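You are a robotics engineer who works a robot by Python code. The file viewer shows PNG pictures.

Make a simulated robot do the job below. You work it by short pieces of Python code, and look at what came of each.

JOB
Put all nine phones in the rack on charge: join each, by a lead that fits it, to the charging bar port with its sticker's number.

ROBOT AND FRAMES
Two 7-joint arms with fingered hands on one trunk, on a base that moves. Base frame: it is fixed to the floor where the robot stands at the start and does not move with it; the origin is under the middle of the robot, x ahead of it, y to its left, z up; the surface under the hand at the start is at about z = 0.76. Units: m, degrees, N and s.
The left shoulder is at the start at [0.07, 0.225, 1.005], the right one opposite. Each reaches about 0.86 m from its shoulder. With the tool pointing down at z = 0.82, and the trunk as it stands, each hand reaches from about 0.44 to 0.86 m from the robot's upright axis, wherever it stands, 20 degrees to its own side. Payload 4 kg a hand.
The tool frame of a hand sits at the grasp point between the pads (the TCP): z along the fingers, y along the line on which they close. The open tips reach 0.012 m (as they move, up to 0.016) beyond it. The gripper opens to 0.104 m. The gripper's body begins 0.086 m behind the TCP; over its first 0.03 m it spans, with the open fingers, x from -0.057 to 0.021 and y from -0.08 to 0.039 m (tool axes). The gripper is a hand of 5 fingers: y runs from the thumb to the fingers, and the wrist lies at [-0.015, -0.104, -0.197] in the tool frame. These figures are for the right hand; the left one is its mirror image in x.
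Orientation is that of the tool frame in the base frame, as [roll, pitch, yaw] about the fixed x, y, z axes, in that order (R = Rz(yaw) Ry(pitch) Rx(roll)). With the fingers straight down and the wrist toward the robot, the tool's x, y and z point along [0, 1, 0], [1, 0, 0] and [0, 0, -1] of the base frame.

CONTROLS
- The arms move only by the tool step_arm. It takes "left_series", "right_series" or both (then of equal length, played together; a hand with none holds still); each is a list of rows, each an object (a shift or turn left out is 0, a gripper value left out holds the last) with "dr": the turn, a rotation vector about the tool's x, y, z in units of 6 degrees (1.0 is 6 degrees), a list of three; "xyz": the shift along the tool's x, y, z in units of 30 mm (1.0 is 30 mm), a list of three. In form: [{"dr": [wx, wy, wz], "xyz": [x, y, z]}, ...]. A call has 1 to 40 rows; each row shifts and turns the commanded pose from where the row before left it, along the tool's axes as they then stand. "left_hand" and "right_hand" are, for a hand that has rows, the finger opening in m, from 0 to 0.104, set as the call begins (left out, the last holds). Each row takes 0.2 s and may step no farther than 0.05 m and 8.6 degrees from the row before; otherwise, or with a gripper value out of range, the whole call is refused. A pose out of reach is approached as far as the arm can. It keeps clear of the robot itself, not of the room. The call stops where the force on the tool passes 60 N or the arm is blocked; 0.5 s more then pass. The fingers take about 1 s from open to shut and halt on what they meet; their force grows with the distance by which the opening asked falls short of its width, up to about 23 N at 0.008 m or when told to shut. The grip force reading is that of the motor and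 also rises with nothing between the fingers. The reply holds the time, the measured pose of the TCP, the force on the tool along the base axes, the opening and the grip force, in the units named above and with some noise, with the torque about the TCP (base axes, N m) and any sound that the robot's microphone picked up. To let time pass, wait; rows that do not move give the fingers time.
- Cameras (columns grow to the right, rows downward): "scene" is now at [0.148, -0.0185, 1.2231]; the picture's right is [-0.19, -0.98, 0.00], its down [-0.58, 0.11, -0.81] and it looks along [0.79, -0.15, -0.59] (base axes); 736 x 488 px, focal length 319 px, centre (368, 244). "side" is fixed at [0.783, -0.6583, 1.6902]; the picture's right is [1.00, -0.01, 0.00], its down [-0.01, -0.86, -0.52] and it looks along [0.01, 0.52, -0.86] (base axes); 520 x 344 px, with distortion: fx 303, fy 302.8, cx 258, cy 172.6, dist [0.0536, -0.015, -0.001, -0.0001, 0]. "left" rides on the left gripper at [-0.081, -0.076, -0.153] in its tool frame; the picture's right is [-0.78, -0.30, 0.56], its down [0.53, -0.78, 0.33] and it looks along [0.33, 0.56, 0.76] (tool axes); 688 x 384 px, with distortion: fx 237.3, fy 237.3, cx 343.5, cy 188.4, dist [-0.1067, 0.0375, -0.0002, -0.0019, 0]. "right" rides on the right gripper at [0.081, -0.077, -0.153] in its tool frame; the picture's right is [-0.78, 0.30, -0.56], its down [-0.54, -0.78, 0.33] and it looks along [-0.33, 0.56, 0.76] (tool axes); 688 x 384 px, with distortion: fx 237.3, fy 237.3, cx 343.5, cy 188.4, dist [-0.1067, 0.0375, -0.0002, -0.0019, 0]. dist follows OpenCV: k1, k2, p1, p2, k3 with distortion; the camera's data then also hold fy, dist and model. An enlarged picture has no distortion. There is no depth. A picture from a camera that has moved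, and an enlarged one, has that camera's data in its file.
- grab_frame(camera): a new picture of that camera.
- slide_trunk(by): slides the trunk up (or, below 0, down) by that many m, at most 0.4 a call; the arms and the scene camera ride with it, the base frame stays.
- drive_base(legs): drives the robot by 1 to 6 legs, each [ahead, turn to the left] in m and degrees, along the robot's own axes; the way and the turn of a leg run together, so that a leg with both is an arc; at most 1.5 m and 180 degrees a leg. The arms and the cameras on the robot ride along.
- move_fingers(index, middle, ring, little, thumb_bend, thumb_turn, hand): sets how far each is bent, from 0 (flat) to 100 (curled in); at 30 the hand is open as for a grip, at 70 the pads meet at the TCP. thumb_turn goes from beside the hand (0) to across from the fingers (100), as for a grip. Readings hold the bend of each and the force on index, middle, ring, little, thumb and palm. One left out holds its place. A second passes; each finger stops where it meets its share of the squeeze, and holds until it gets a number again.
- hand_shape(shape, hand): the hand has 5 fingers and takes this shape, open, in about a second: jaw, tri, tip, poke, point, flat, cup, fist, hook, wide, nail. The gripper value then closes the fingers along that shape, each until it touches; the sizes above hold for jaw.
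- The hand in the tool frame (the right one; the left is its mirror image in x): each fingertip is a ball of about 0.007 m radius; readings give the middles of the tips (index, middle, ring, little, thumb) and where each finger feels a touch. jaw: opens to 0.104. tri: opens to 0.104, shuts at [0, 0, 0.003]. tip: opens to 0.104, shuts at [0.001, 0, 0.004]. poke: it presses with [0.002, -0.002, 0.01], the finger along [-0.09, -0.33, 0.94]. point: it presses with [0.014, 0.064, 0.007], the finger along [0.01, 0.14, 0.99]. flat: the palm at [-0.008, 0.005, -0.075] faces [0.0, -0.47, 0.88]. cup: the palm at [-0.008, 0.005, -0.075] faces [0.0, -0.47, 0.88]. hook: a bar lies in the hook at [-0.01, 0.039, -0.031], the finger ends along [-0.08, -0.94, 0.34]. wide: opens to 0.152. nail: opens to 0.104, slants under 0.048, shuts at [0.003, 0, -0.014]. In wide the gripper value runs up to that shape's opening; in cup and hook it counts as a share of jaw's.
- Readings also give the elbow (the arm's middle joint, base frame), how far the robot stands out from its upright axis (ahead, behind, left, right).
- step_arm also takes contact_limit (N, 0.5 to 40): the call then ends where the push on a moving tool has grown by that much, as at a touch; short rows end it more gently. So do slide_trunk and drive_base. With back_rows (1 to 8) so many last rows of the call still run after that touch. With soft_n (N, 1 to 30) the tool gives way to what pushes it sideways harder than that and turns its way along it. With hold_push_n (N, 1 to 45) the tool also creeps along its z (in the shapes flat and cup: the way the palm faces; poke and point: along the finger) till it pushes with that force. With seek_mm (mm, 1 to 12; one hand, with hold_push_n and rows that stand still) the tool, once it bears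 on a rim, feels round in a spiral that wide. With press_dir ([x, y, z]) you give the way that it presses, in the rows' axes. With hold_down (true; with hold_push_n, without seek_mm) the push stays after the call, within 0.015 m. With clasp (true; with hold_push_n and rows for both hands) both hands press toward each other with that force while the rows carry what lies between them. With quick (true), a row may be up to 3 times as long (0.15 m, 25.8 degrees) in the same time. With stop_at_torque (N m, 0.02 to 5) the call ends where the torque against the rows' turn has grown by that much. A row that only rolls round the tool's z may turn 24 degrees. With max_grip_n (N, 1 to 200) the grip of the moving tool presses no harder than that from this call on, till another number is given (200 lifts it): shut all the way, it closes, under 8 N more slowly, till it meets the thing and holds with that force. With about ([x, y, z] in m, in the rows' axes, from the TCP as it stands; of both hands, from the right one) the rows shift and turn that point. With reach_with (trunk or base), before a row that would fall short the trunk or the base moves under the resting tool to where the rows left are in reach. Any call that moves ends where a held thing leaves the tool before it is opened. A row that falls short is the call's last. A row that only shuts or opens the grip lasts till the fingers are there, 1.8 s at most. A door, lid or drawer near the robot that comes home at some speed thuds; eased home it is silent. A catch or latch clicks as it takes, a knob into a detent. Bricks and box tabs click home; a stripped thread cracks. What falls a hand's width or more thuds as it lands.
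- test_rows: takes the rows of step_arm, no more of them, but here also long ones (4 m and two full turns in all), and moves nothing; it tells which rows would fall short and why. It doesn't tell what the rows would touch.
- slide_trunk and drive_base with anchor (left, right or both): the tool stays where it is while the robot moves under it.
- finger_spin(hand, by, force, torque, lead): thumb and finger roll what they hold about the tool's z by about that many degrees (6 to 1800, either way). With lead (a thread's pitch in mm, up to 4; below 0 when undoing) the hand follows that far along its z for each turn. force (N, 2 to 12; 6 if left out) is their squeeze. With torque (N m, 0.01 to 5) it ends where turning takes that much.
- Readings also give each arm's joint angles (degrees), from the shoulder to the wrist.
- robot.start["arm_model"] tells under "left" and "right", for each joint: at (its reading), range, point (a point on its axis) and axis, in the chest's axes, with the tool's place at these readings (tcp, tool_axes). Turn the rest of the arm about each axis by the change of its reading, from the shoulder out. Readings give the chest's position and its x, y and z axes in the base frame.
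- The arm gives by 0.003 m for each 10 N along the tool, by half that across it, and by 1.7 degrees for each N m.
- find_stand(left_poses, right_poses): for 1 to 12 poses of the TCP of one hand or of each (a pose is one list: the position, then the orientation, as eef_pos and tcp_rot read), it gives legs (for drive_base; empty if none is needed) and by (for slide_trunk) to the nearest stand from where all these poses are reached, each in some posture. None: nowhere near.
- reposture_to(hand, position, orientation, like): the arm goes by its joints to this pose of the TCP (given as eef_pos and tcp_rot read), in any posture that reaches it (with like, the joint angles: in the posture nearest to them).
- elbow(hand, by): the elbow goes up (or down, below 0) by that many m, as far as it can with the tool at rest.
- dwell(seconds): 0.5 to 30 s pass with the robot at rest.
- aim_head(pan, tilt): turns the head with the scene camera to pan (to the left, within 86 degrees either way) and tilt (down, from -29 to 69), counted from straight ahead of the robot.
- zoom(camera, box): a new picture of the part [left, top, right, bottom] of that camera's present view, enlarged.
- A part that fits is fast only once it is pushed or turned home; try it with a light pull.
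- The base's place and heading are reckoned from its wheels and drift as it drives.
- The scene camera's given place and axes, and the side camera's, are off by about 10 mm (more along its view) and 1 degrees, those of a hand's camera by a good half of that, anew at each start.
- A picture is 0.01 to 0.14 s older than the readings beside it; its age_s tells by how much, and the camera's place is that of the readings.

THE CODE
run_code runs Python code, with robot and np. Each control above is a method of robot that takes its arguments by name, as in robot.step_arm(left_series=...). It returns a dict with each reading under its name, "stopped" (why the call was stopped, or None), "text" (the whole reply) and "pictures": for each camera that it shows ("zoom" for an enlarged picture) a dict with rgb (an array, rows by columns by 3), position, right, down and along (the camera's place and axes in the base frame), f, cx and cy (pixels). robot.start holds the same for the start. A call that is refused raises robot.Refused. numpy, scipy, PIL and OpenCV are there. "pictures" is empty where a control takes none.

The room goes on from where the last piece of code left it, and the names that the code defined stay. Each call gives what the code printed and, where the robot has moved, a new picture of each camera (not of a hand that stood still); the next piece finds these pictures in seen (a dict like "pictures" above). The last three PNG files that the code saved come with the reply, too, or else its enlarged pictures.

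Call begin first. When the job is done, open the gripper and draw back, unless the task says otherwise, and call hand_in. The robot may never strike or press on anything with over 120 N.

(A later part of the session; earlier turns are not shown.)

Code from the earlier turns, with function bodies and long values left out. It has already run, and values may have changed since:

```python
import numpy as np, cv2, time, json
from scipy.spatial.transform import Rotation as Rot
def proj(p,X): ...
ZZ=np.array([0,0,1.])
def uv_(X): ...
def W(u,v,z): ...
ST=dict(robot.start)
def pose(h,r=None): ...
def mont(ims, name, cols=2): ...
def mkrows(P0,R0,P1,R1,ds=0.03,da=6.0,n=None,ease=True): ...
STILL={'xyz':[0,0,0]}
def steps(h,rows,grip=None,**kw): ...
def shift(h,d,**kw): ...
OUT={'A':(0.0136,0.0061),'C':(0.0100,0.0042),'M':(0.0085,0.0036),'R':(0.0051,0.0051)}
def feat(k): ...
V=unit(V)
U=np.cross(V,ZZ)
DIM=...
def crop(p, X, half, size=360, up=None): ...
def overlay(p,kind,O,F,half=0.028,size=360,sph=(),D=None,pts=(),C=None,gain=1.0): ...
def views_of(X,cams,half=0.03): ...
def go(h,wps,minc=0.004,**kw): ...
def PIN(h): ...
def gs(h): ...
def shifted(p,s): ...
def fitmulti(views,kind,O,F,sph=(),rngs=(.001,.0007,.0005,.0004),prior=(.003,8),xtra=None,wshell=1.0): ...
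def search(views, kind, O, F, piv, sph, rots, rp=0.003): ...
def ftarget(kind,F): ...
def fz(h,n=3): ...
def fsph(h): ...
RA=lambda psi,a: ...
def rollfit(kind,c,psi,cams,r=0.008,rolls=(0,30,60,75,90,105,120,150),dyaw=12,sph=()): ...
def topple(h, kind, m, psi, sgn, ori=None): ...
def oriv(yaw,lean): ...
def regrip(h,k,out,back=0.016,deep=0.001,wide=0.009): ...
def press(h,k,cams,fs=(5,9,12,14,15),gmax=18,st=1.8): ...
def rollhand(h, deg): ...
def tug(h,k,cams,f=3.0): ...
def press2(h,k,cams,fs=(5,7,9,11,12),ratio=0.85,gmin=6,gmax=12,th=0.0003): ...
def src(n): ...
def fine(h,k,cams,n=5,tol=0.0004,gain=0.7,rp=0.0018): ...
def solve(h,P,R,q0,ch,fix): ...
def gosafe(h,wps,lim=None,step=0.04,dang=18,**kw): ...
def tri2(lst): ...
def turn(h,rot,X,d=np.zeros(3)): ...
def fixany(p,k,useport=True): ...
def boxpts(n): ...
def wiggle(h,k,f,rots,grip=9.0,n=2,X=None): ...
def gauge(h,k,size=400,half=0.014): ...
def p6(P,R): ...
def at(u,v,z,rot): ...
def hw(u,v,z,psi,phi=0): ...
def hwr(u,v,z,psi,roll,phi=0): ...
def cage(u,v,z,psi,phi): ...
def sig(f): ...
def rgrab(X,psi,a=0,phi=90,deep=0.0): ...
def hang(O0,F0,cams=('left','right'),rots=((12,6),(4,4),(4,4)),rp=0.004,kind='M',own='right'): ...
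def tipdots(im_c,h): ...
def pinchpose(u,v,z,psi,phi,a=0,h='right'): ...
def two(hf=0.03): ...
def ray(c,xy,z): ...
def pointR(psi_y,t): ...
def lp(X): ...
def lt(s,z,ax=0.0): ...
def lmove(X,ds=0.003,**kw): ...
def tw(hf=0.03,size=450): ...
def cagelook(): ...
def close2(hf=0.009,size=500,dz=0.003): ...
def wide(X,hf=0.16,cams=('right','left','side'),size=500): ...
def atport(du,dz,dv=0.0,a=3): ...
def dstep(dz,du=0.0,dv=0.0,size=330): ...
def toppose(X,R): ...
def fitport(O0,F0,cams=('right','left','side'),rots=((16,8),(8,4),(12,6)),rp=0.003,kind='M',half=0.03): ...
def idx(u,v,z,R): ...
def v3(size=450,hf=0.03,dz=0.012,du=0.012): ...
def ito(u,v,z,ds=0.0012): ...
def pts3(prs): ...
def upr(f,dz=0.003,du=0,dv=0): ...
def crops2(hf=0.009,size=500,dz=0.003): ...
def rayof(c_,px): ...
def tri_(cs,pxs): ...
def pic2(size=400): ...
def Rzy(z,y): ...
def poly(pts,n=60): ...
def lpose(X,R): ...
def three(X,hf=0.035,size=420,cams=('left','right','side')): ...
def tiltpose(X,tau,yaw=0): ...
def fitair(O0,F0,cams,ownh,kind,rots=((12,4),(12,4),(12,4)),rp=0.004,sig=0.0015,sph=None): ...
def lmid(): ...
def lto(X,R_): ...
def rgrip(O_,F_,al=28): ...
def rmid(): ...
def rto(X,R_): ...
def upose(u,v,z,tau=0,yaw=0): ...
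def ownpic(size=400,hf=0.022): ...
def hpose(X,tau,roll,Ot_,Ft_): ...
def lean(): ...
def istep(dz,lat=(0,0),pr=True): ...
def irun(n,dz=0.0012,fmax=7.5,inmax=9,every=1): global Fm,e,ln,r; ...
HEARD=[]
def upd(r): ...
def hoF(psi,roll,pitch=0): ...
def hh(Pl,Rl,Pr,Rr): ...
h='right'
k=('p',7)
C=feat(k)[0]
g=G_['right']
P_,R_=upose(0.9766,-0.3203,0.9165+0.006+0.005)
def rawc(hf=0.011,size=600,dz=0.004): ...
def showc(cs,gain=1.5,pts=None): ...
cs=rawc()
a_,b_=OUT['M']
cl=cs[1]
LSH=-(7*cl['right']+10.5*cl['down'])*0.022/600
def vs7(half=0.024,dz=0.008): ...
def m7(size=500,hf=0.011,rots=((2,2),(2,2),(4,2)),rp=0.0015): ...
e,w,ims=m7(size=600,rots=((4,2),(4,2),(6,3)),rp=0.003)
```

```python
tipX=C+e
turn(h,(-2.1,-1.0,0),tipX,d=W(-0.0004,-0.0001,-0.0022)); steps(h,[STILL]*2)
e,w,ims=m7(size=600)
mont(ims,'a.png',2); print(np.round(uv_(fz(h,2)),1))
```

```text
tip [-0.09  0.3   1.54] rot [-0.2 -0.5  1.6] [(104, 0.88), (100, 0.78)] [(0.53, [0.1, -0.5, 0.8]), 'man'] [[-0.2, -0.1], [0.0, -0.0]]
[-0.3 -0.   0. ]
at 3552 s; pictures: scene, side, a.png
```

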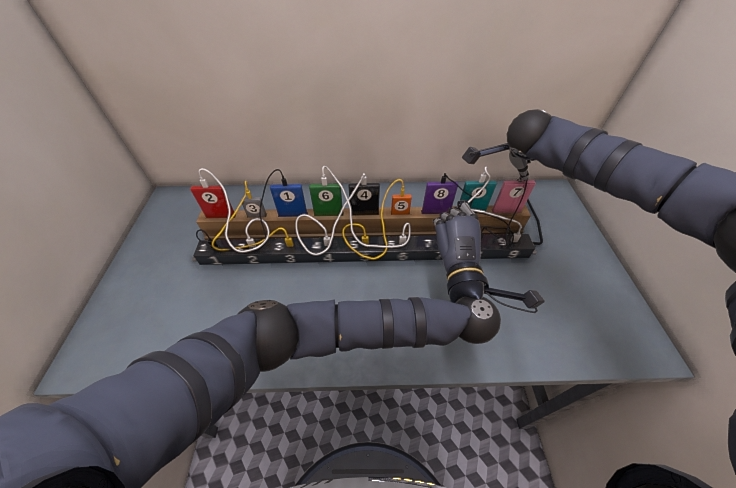

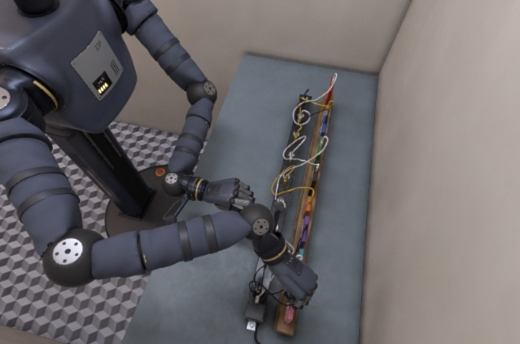

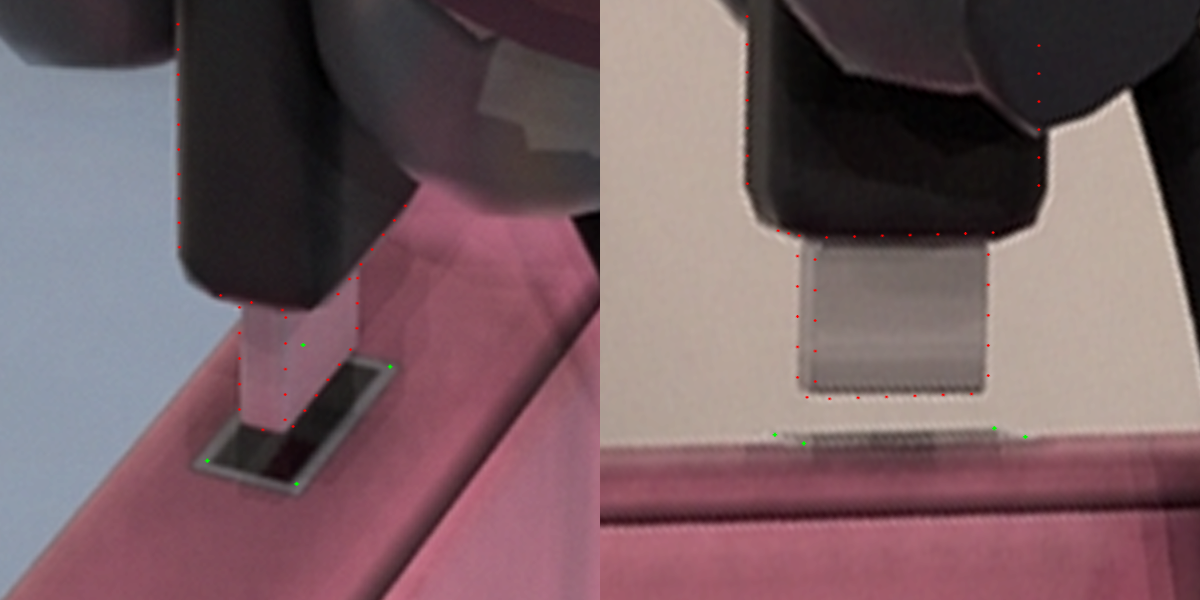

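```python
def s7(dz,du=0,dv=0,size=400):
    r0=shift(h,W(du,dv,-dz),ds=0.0006); r=steps(h,[STILL]*3); Fm=uv_(r['right_mean force'])
    e,w,ims=m7(size=size); t=np.array(ST['right_fingertips'])[[0,4]]*1000
    print('   F',np.round(Fm,1),'tipx',np.round(t[:,0],1),'tipy',np.round(t[:,1],1),'ff',[ST['right_finger forces'][i] for i in (0,4)],r0.get('heard'),r.get('heard'))
    return e,w,Fm,ims
e,w,Fm,ims=s7(0.0012,0,-0.00025)
out=ims
if abs(uv_(e)[0])<0.0005 and abs(uv_(e)[1])<0.0005:
    e,w,Fm,ims=s7(0.0014,-uv_(e)[0]*0.7,-uv_(e)[1]*0.7); out=out+ims
mont(out,'a.png',4)
```

```text
tip [ 0.18 -0.1   0.37] rot [ 0.5 -0.2  2.1] [(109, 0.9), (107, 0.79)] [(0.52, [-0.1, -0.6, 0.8]), 'man'] [[-0.4, -0.2], [0.0, -0.0]]
   F [0.2 0.3 0.7] tipx [1.8 0.8] tipy [ 8.  -7.8] ff [6.1, 5.8] None None
tip [-0.39 -0.02 -0.24] rot [-0.4  1.9  3.6] [(101, 0.79), (102, 0.77)] [(0.52, [0.2, -0.3, 0.5]), 'man'] [[0.2, 0.1], [-0.0, 0.0]]
   F [0.4 0.1 1.6] tipx [1.8 0.8] tipy [ 8.  -7.8] ff [6.3, 5.9] None None
at 3556 s; pictures: scene, side, a.png
```

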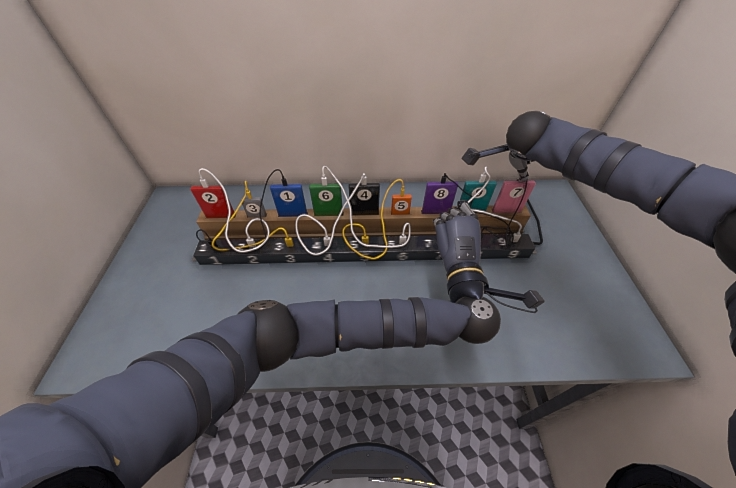

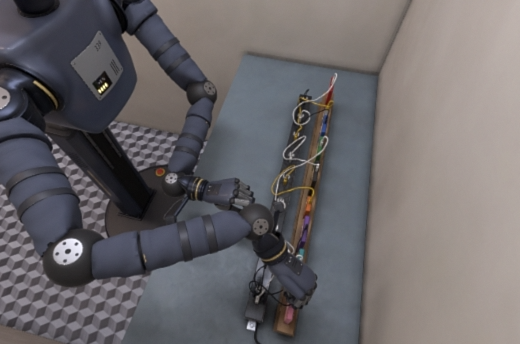

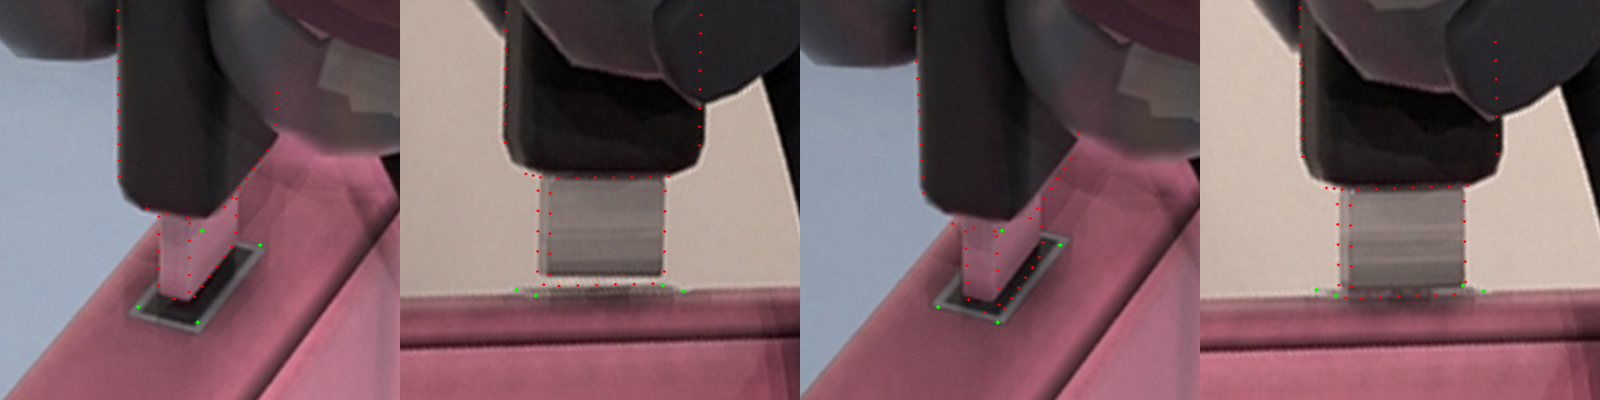

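```python
e,w,Fm,ims=s7(0.0009,-0.0002,0,size=480); out=ims
if abs(np.degrees(uv_(w))[:2]).max()<4.5:
    e,w,Fm,ims=s7(0.0009,-0.0002,0,size=480); out=out+ims
mont(out,'a.png',4)
```

```text
tip [ 0.29 -0.24 -0.52] rot [-0.8 -0.3  2.5] [(105, 0.92), (102, 0.8)] [(0.51, [1.0, -0.4, 1.2]), 'man'] [[-0.2, -0.1], [0.0, -0.0]]
   F [-0.   0.1  2. ] tipx [1.8 0.8] tipy [ 8.  -7.8] ff [6.2, 6.0] None None
tip [ 0.47 -0.3  -0.82] rot [-1.  -0.6  2. ] [(104, 0.88), (101, 0.78)] [(0.46, [1.1, -0.3, 1.2]), 'man'] [[-0.2, -0.1], [0.0, -0.0]]
   F [-0.  -0.2  2.3] tipx [1.8 0.8] tipy [ 8.  -7.8] ff [6.2, 6.1] None None
at 3558 s; pictures: scene, side, a.png
```

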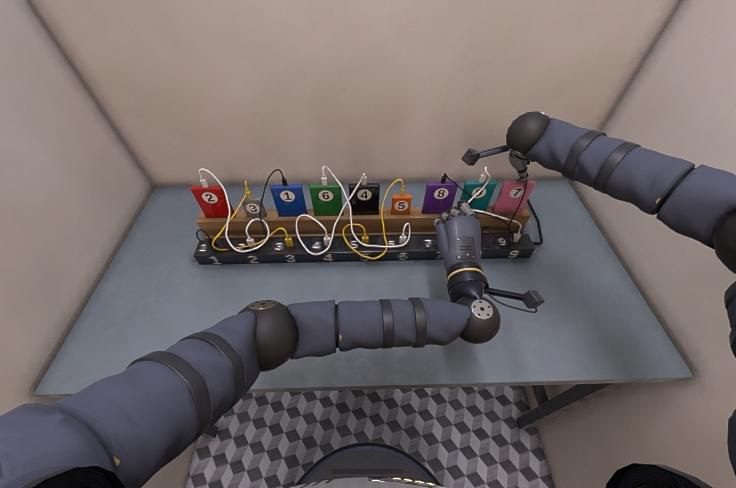

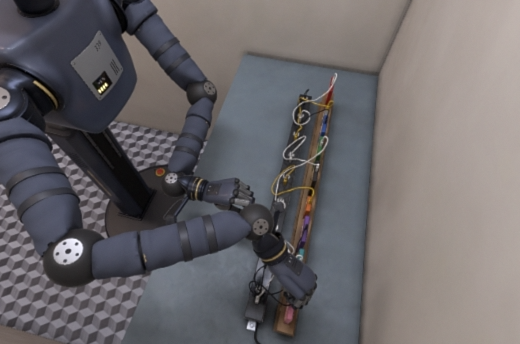

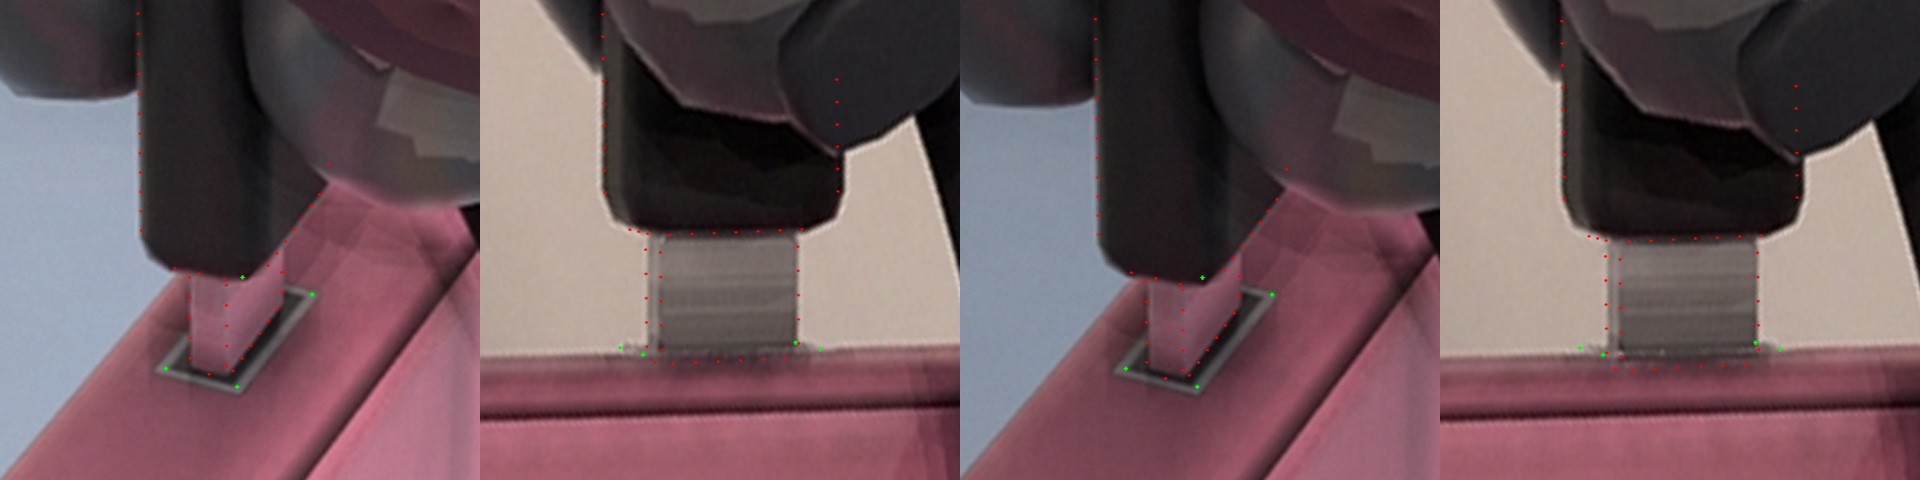

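```python
def run7(n,dz,fmax,size=320):
    global e,w,Fm
    out=[]
    for i in range(n):
        ww=uv_(w); du=float(np.clip(-ww[1]*0.019*0.7,-0.0007,0.0007)); dv=float(np.clip(ww[0]*0.019*0.7,-0.0007,0.0007))
        n0=len(HEARD); e,w,Fm,ims=s7(dz,du,dv,size=size); out+=ims
        t=np.array(ST['right_fingertips'])[[0,4],0]*1000
        if len(HEARD)>n0 or Fm[2]>fmax or abs(np.degrees(uv_(w))[:2]).max()>4.5 or t[0]-t[1]>5.5 or -e[2]>0.005: break
    return out
mont(run7(6,0.0011,6.5),'a.png',6)
```

```text
tip [ 0.48 -0.31 -1.23] rot [ 0.8 -0.7  2.5] [(107, 0.86), (112, 0.8)] [(0.46, [0.3, 0.2, -0.1]), 'man'] [[-0.4, -0.1], [0.0, -0.0]]
   F [0.1 0.2 3.5] tipx [ 1.8 -1.5] tipy [ 8.  -7.5] ff [6.6, 6.2] None None
tip [ 0.17  0.13 -0.16] rot [-0.9 -0.8  1.8] [(108, 0.88), (106, 0.66)] [(0.44, [1.2, -0.1, 0.9]), 'man'] [[0.1, 0.0], [0.0, 0.0]]
   F [0.  0.2 3.8] tipx [ 1.8 -1.5] tipy [ 8.  -7.5] ff [6.6, 6.3] None None
tip [-0.08  0.12  0.65] rot [-1.3  0.8  2.6] [(105, 0.86), (102, 0.83)] [(0.44, [0.5, -0.1, 0.5]), 'man'] [[0.7, 0.2], [0.0, 0.0]]
   F [0.2 0.1 5.2] tipx [ 1.4 -1.5] tipy [ 9.1 -7.5] ff [6.6, 6.7] None None
tip [ 0.36 -0.23 -0.21] rot [0.4 1.7 1.5] [(104, 0.72), (98, 0.72)] [(0.45, [1.1, 0.3, 0.3]), 'man'] [[0.3, 0.1], [-0.0, 0.0]]
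   F [0.5 0.6 6.1] tipx [ 1.4 -1.5] tipy [ 9.1 -7.5] ff [6.6, 6.8] None None
tip [-0.18  0.02 -0.28] rot [-1.   1.9  0.3] [(104, 0.82), (94, 0.81)] [(0.47, [1.3, 0.2, 0.6]), 'man'] [[0.6, 0.2], [-0.0, 0.0]]
   F [ 0.6 -0.   6.8] tipx [ 1.4 -1.5] tipy [ 9.1 -7.5] ff [6.8, 6.7] None None
at 3565 s; pictures: scene, right, side, a.png
```

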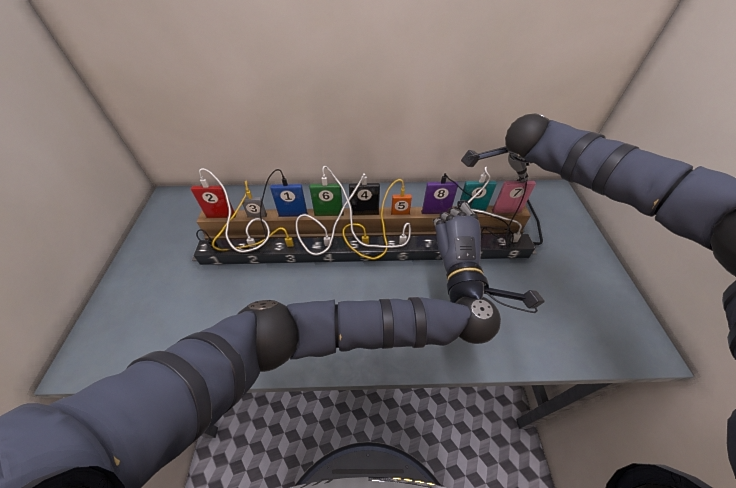

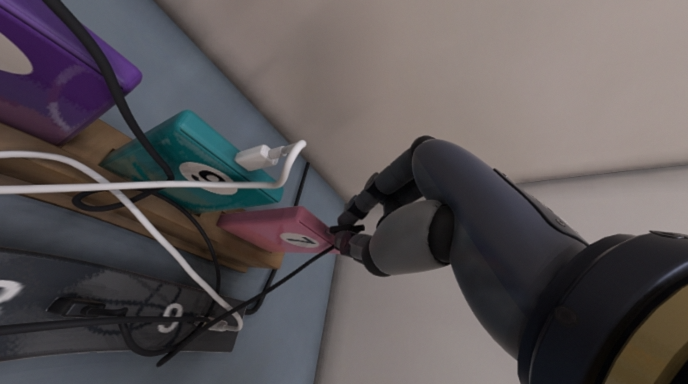

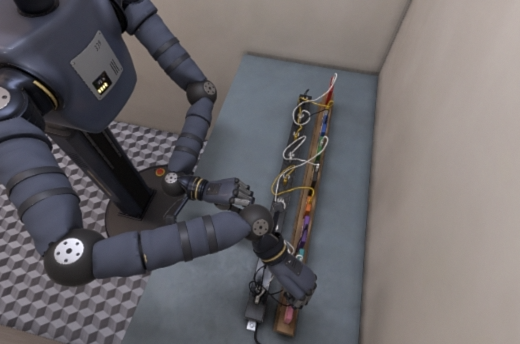

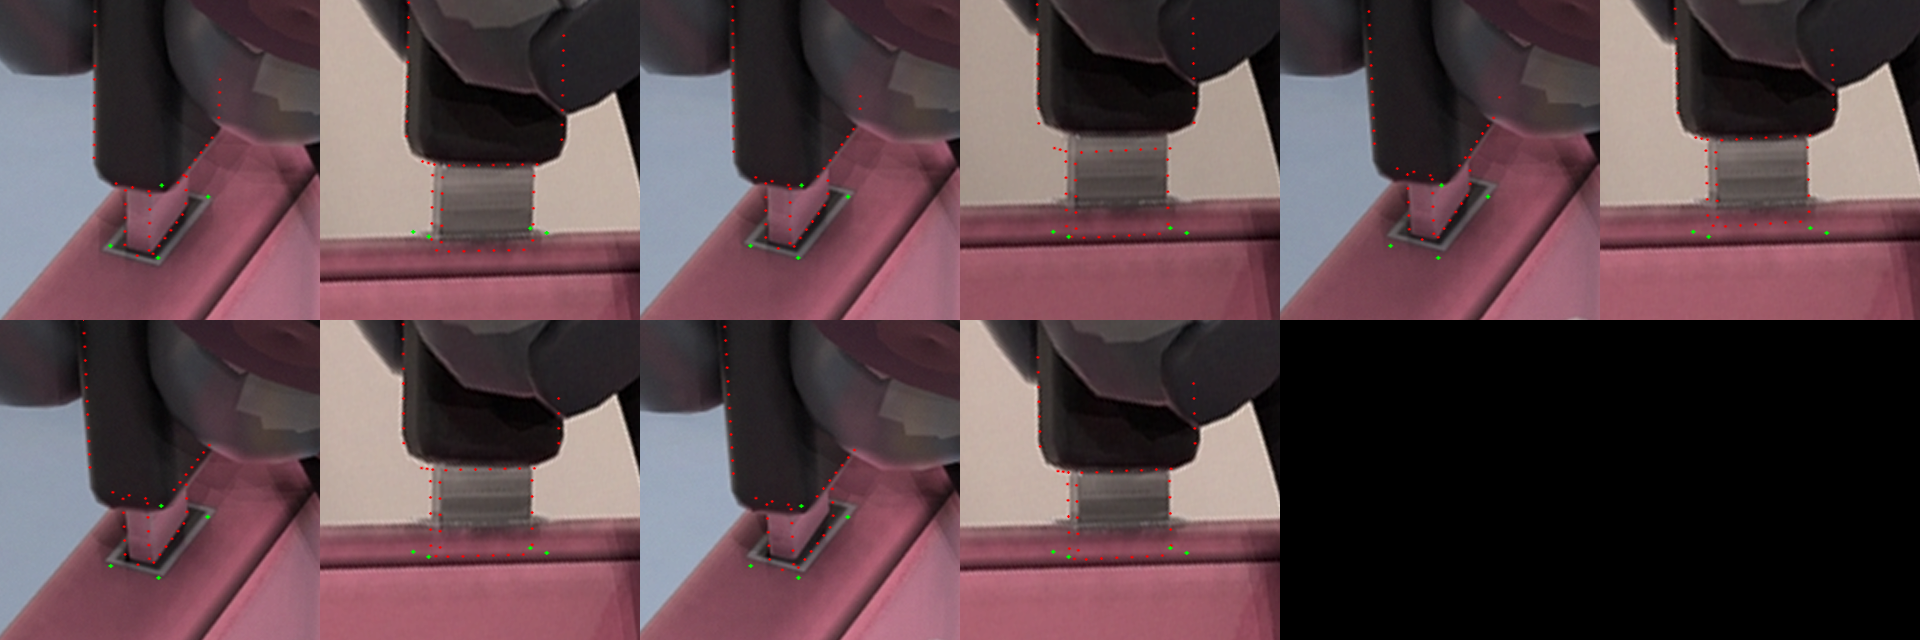

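```python
LSH=LSH-(4*cl['right']-31*cl['down'])*0.022/320
e,w,ims=m7(size=320)
mont(ims+run7(5,0.001,9.8),'a.png',6); print(HEARD)
```

```text
tip [ 0.46  0.09 -2.42] rot [-0.2  3.3  3.6] [(107, 0.86), (103, 0.79)] [(0.47, [1.3, 0.2, 0.6]), 'man'] [[-0.4, -0.1], [-0.0, -0.0]]
tip [ 0.92 -0.76 -2.69] rot [1.5 1.5 2.7] [(105, 0.81), (103, 0.52)] [(0.47, [0.2, -0.2, 0.4]), 'man'] [[0.1, 0.0], [0.0, 0.0]]
   F [0.5 0.3 7.6] tipx [ 1.4 -1.9] tipy [ 9.1 -7.2] ff [6.7, 7.1] None None
tip [ 0.45  0.05 -2.86] rot [-2.6  2.4  4.9] [(103, 0.85), (99, 0.78)] [(0.48, [0.9, -0.1, 0.9]), 'man'] [[-0.3, -0.1], [0.0, -0.0]]
   F [ 0.7 -0.1  7.7] tipx [ 1.4 -1.9] tipy [ 9.1 -7.2] ff [7.0, 6.7] None None
tip [ 0.54  0.07 -3.07] rot [ 0.2 -0.   4.1] [(104, 0.8), (92, 0.79)] [(0.43, [1.2, -0.2, 1.1]), 'man'] [[-0.4, -0.1], [-0.0, -0.0]]
   F [ 0.5 -0.2  8.5] tipx [ 1.4 -1.9] tipy [ 9.1 -7.2] ff [7.2, 6.7] None None
tip [ 0.56  0.11 -3.08] rot [ 0.4 -0.2  4.6] [(104, 0.81), (92, 0.8)] [(0.43, [1.2, -0.2, 1.1]), 'man'] [[-0.3, -0.1], [-0.0, -0.0]]
   F [0.4 0.2 8.2] tipx [ 1.4 -1.9] tipy [ 9.1 -7.2] ff [7.1, 6.7] None None
tip [ 0.66  0.12 -3.06] rot [ 0.2 -0.4  5.4] [(103, 0.76), (94, 0.77)] [(0.42, [1.4, -0.3, 1.5]), 'man'] [[-0.1, -0.0], [-0.0, -0.0]]
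   F [ 0.5 -0.1  8.9] tipx [ 1.4 -1.9] tipy [ 9.1 -7.2] ff [7.1, 6.6] None None
[]
at 3572 s; pictures: scene, right, side, a.png
```

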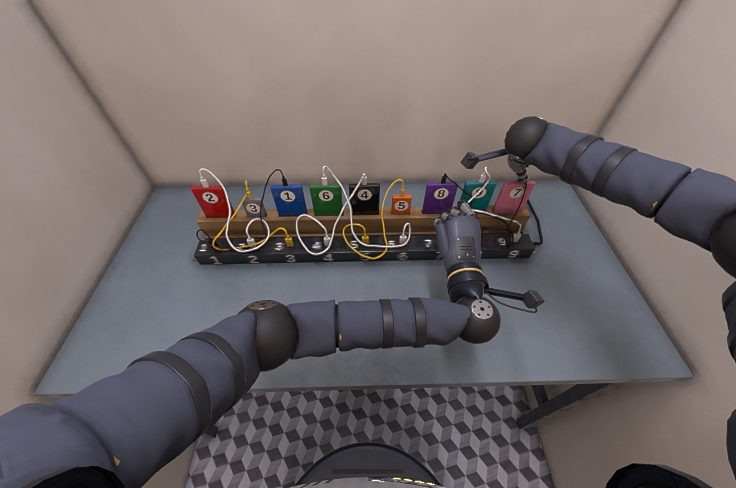

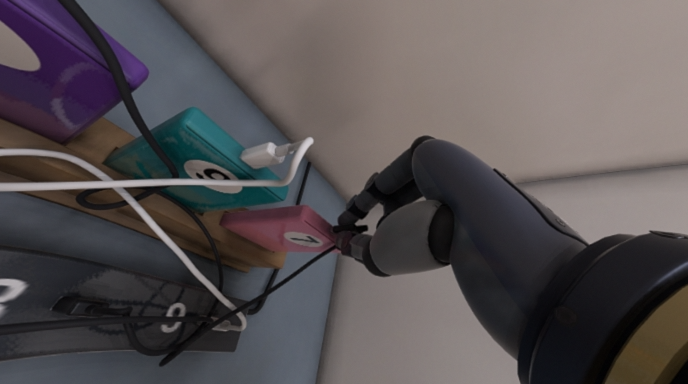

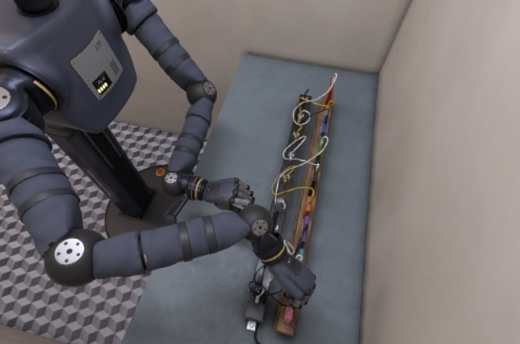

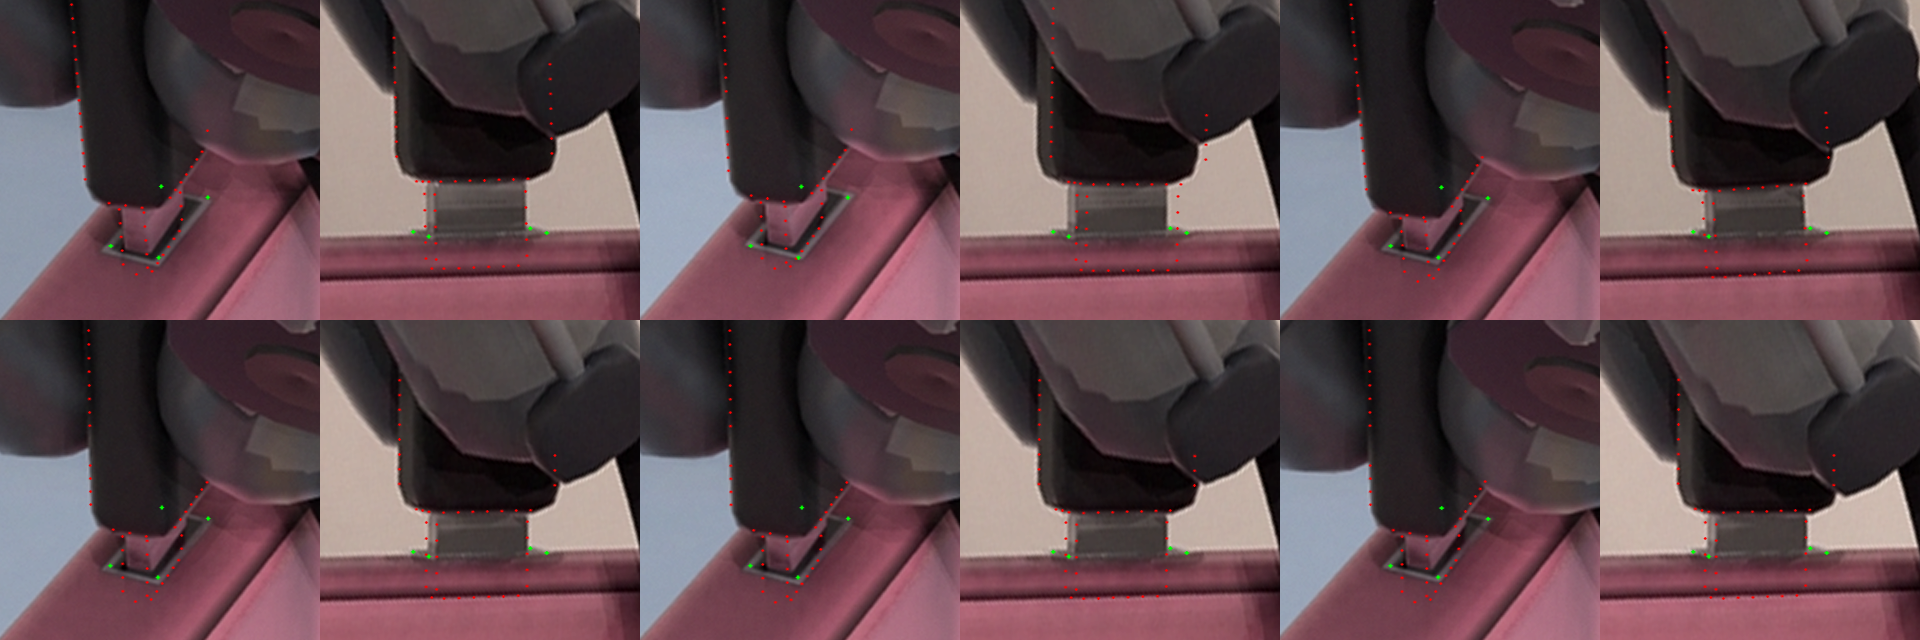

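```python
turn(h,(0,0,-3),C+ZZ*0.012)
r=steps(h,[STILL]*4,grip=0.0,max_grip_n=7); gs(h)
e,w,ims=m7(size=320)
mont(ims+run7(4,0.001,11.5),'a.png',6); print(HEARD)
```

```text
gap 0.0002 motor 7.2 ff [8.5, 0.0, 0.0, 0.1, 7.6] tips [0.001, 0.009, 0.0043] [-0.0025, -0.0077, 0.0025] touch ([-0.0002, 0.0057, 0.004], [-0.0014, -0.0023, 0.003]) F [0.8, -0.1, 6.4] z 0.9336
tip [ 0.9  -0.11 -3.23] rot [ 3.8 -2.5  0.4] [(105, 0.76), (91, 0.74)] [(0.46, [2.1, -0.1, 1.5]), 'man'] [[-0.2, -0.1], [-0.0, -0.0]]
tip [ 0.44  0.48 -5.4 ] rot [3.6 0.8 3.1] [(106, 0.63), (91, 0.44)] [(0.48, [1.1, 0.4, -0.0]), 'man'] [[-0.3, -0.1], [0.0, -0.0]]
   F [0.6 0.1 7.5] tipx [ 1.  -3.4] tipy [ 9.  -7.7] ff [8.2, 7.7] None snap
[(3576.5, 'snap')]
at 3577 s; pictures: scene, right, side, a.png
```

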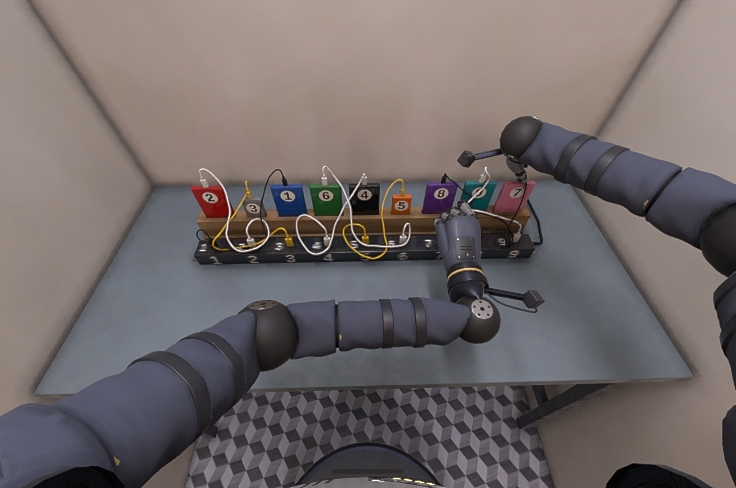

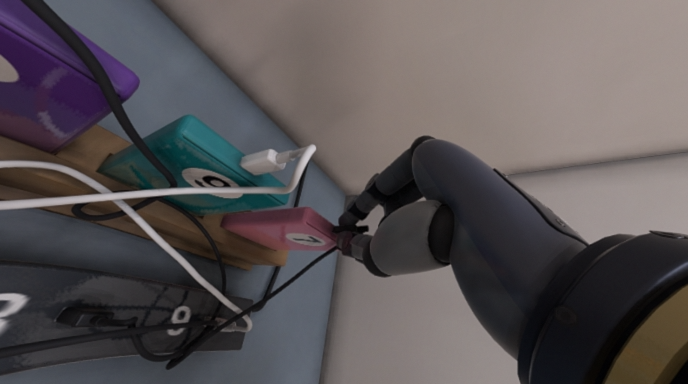

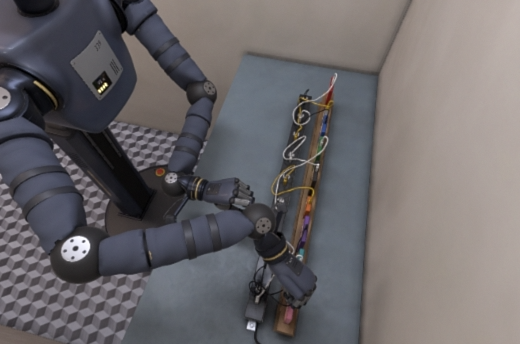

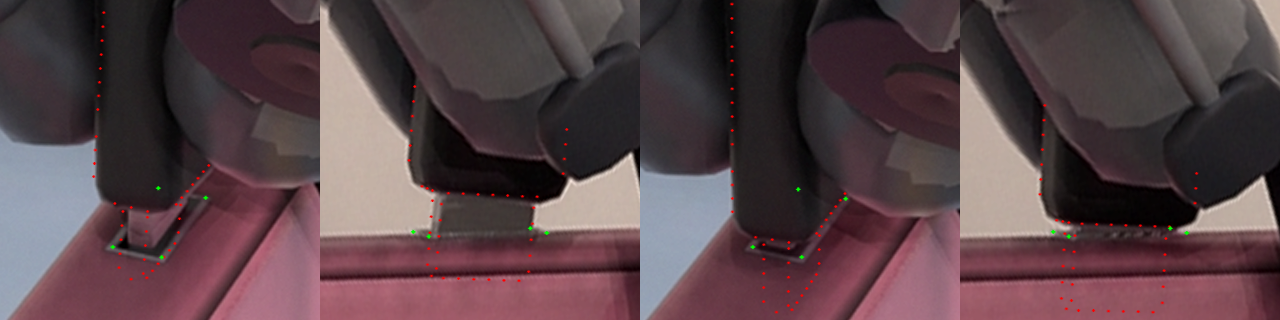

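```python
e,w,Fm,ims=s7(0.0008,0,0.0006,size=480); out=ims
e,w,Fm,ims=s7(0.0007,0,0.0003,size=480); out=out+ims
mont(out,'a.png',4)
```

```text
tip [-1.04  0.99 -5.53] rot [2.5 1.5 6.3] [(107, 0.66), (95, 0.42)] ['none', 'man'] [[0.6, 0.3], [-0.0, 0.0]]
   F [ 0.3 -0.1  7.2] tipx [ 1.  -3.4] tipy [ 9.  -7.4] ff [8.0, 8.1] None None
tip [-1.78  1.68 -2.94] rot [4.4 1.9 4.2] [(106, 0.62), (85, 0.54)] ['none', 'man'] [[2.7, 0.5], [0.0, 0.0]]
   F [ 0.2 -0.2  7.2] tipx [ 1.  -3.4] tipy [ 9.  -7.4] ff [8.0, 8.1] None None
at 3579 s; pictures: scene, side, a.png
```

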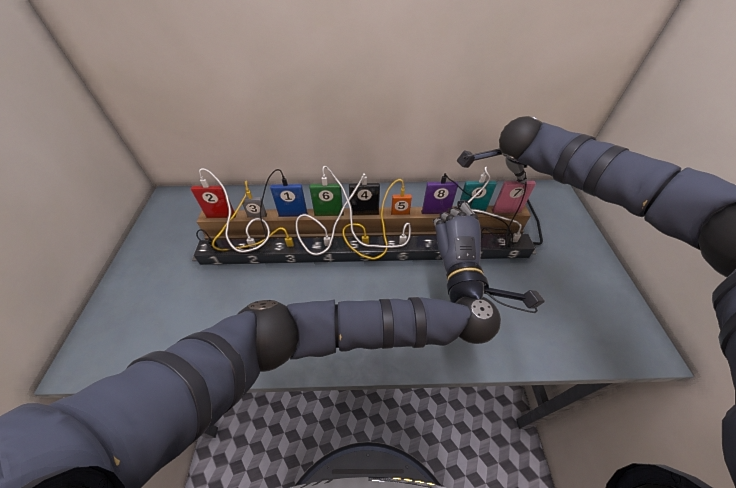

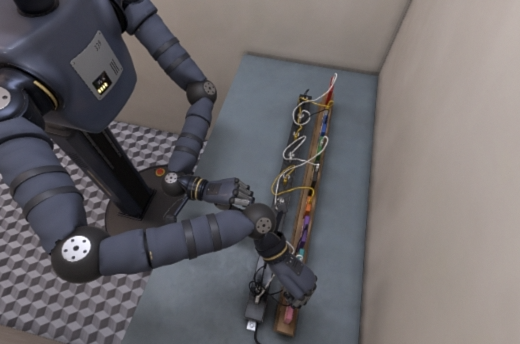

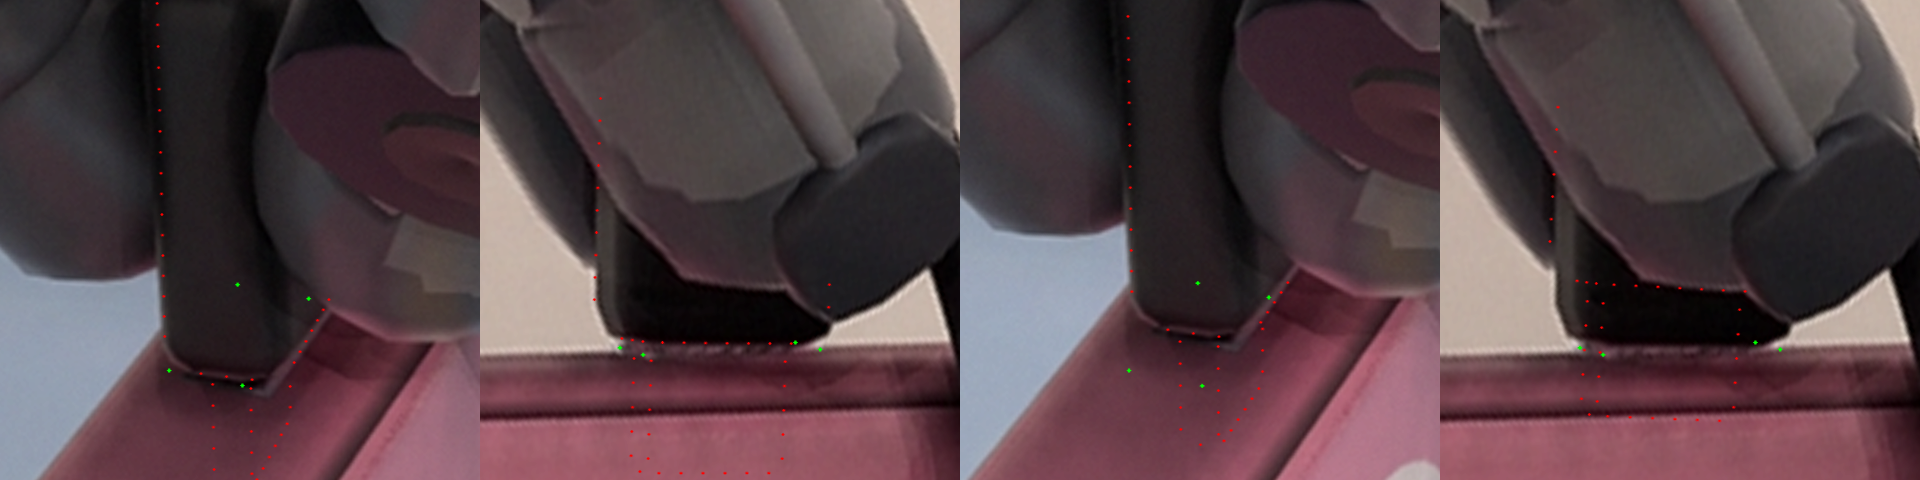

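```python
shift(h,W(0,0,-0.0008),ds=0.0006); r=steps(h,[STILL]*3); print(np.round(uv_(r['right_mean force']),1))
for i in range(3):
    shift(h,W(0,0,0.0012),ds=0.0007); r=steps(h,[STILL]*3); f=uv_(r['right_mean force']); print(np.round(f,1))
    if f[2]<4: break
r=steps(h,[STILL]*5,right_hand=0.024) if False else steps(h,[STILL]*5,grip=0.024)
print(np.round(uv_(r['right_mean force']),1),ST['right_finger forces'])
out=three(C+ZZ*0.012,hf=0.03,size=450,cams=('right','left'))
shift(h,W(0,0.004,0.012),ds=0.003); print(np.round(uv_(fz(h,2)),1))
shift(h,W(0,0.010,0.03),ds=0.006); print(np.round(uv_(fz(h,2)),1))
out+=showc(rawc(size=450))
out+=three(C+ZZ*0.012,hf=0.06,size=450,cams=('right','left'))
mont(out,'a.png',4); print(HEARD)
```

```text
[0.6 0.  8.2]
[0.3 0.2 6.7]
[0.9 0.2 5.5]
[0.6 0.9 4.3]
[0.1 0.1 0.2] [0.0, 0.1, 0.1, 0.0, 0.0, 0.0]
[-0.3  0.   0. ]
[-0.4 -0.3 -0.2]
[(3576.5, 'snap')]
at 3591 s; pictures: scene, right, side, a.png
```

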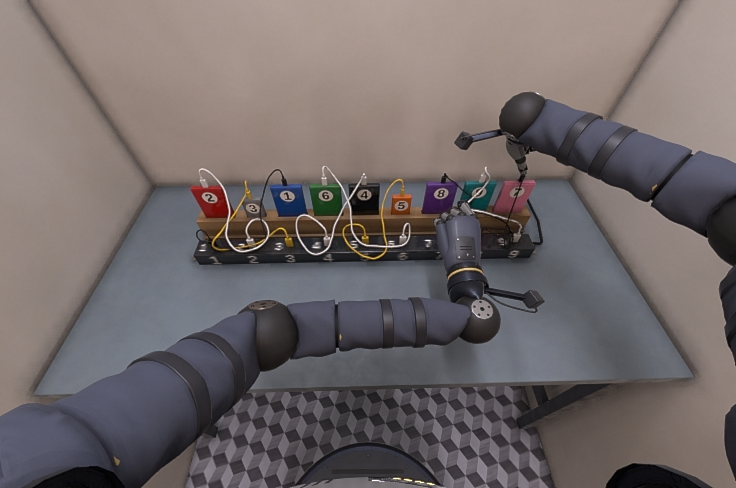

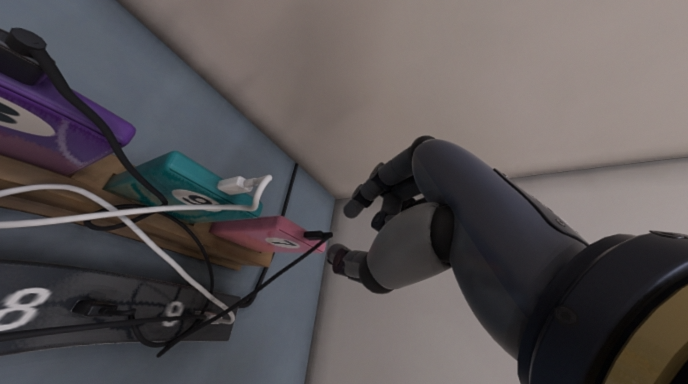

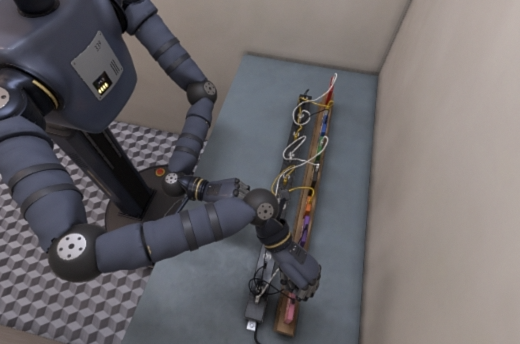

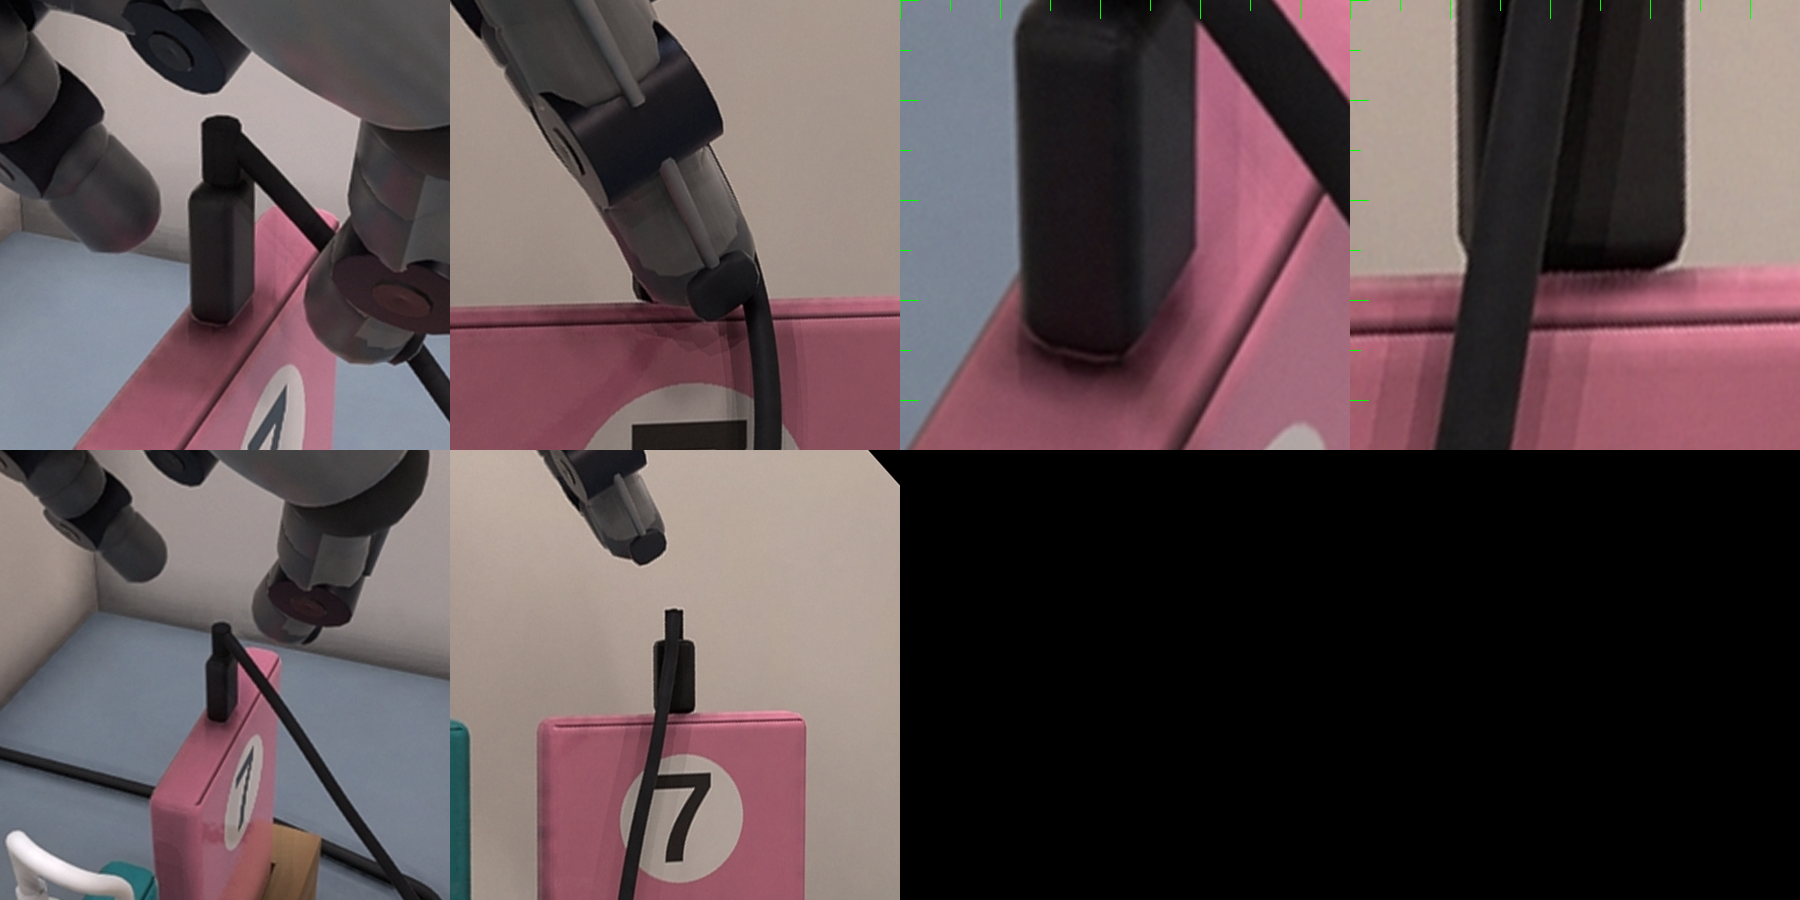

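```python
P,R=pose('right'); p=uv_(P)
gosafe('right',[(W(p[0],p[1],1.05),R),(W(0.86,-0.33,1.09),R),(W(0.80,-0.34,1.09),R)])
def chk(cam,keys,size=300,hf=0.018,gain=1.4):
    out=[]
    for kk in keys:
        X=feat(kk)[0]+ZZ*0.009; v=views_of(X,[cam],hf*1.3)
        im=np.clip(crop(v[0],X,hf,size)['rgb']*gain,0,255).astype(np.uint8).copy() if v else np.zeros((size,size,3),np.uint8)
        cv2.putText(im,kk[0]+str(kk[1]),(4,20),cv2.FONT_HERSHEY_SIMPLEX,0.7,(0,255,0),2); out.append(im)
    return out
mont(chk('left',[('p',8),('p',9),('p',7),('b',7),('b',8),('b',9)],size=500),'a.png',3)
```

```text
wp [ 0.9766 -0.3042  1.0503] elbow [ 0.6051 -0.3702  1.2063] [ 89.  40. -86.  76.  40. -81.  40.] (0.1454, 'forearm0.0', 'wallR')
wp [ 0.8601 -0.3297  1.0904] elbow [ 0.5322 -0.4425  1.2087] [ 91.  58. -81. 106.  44. -93.  43.] (0.0736, 'forearm0.0', 'wallR')
wp [ 0.8005 -0.3395  1.09  ] elbow [ 0.4867 -0.4691  1.2083] [ 90.  67. -79. 119.  45. -96.  46.] (0.0475, 'forearm0.0', 'wallR')
at 3598 s; pictures: scene, right, side, a.png
```

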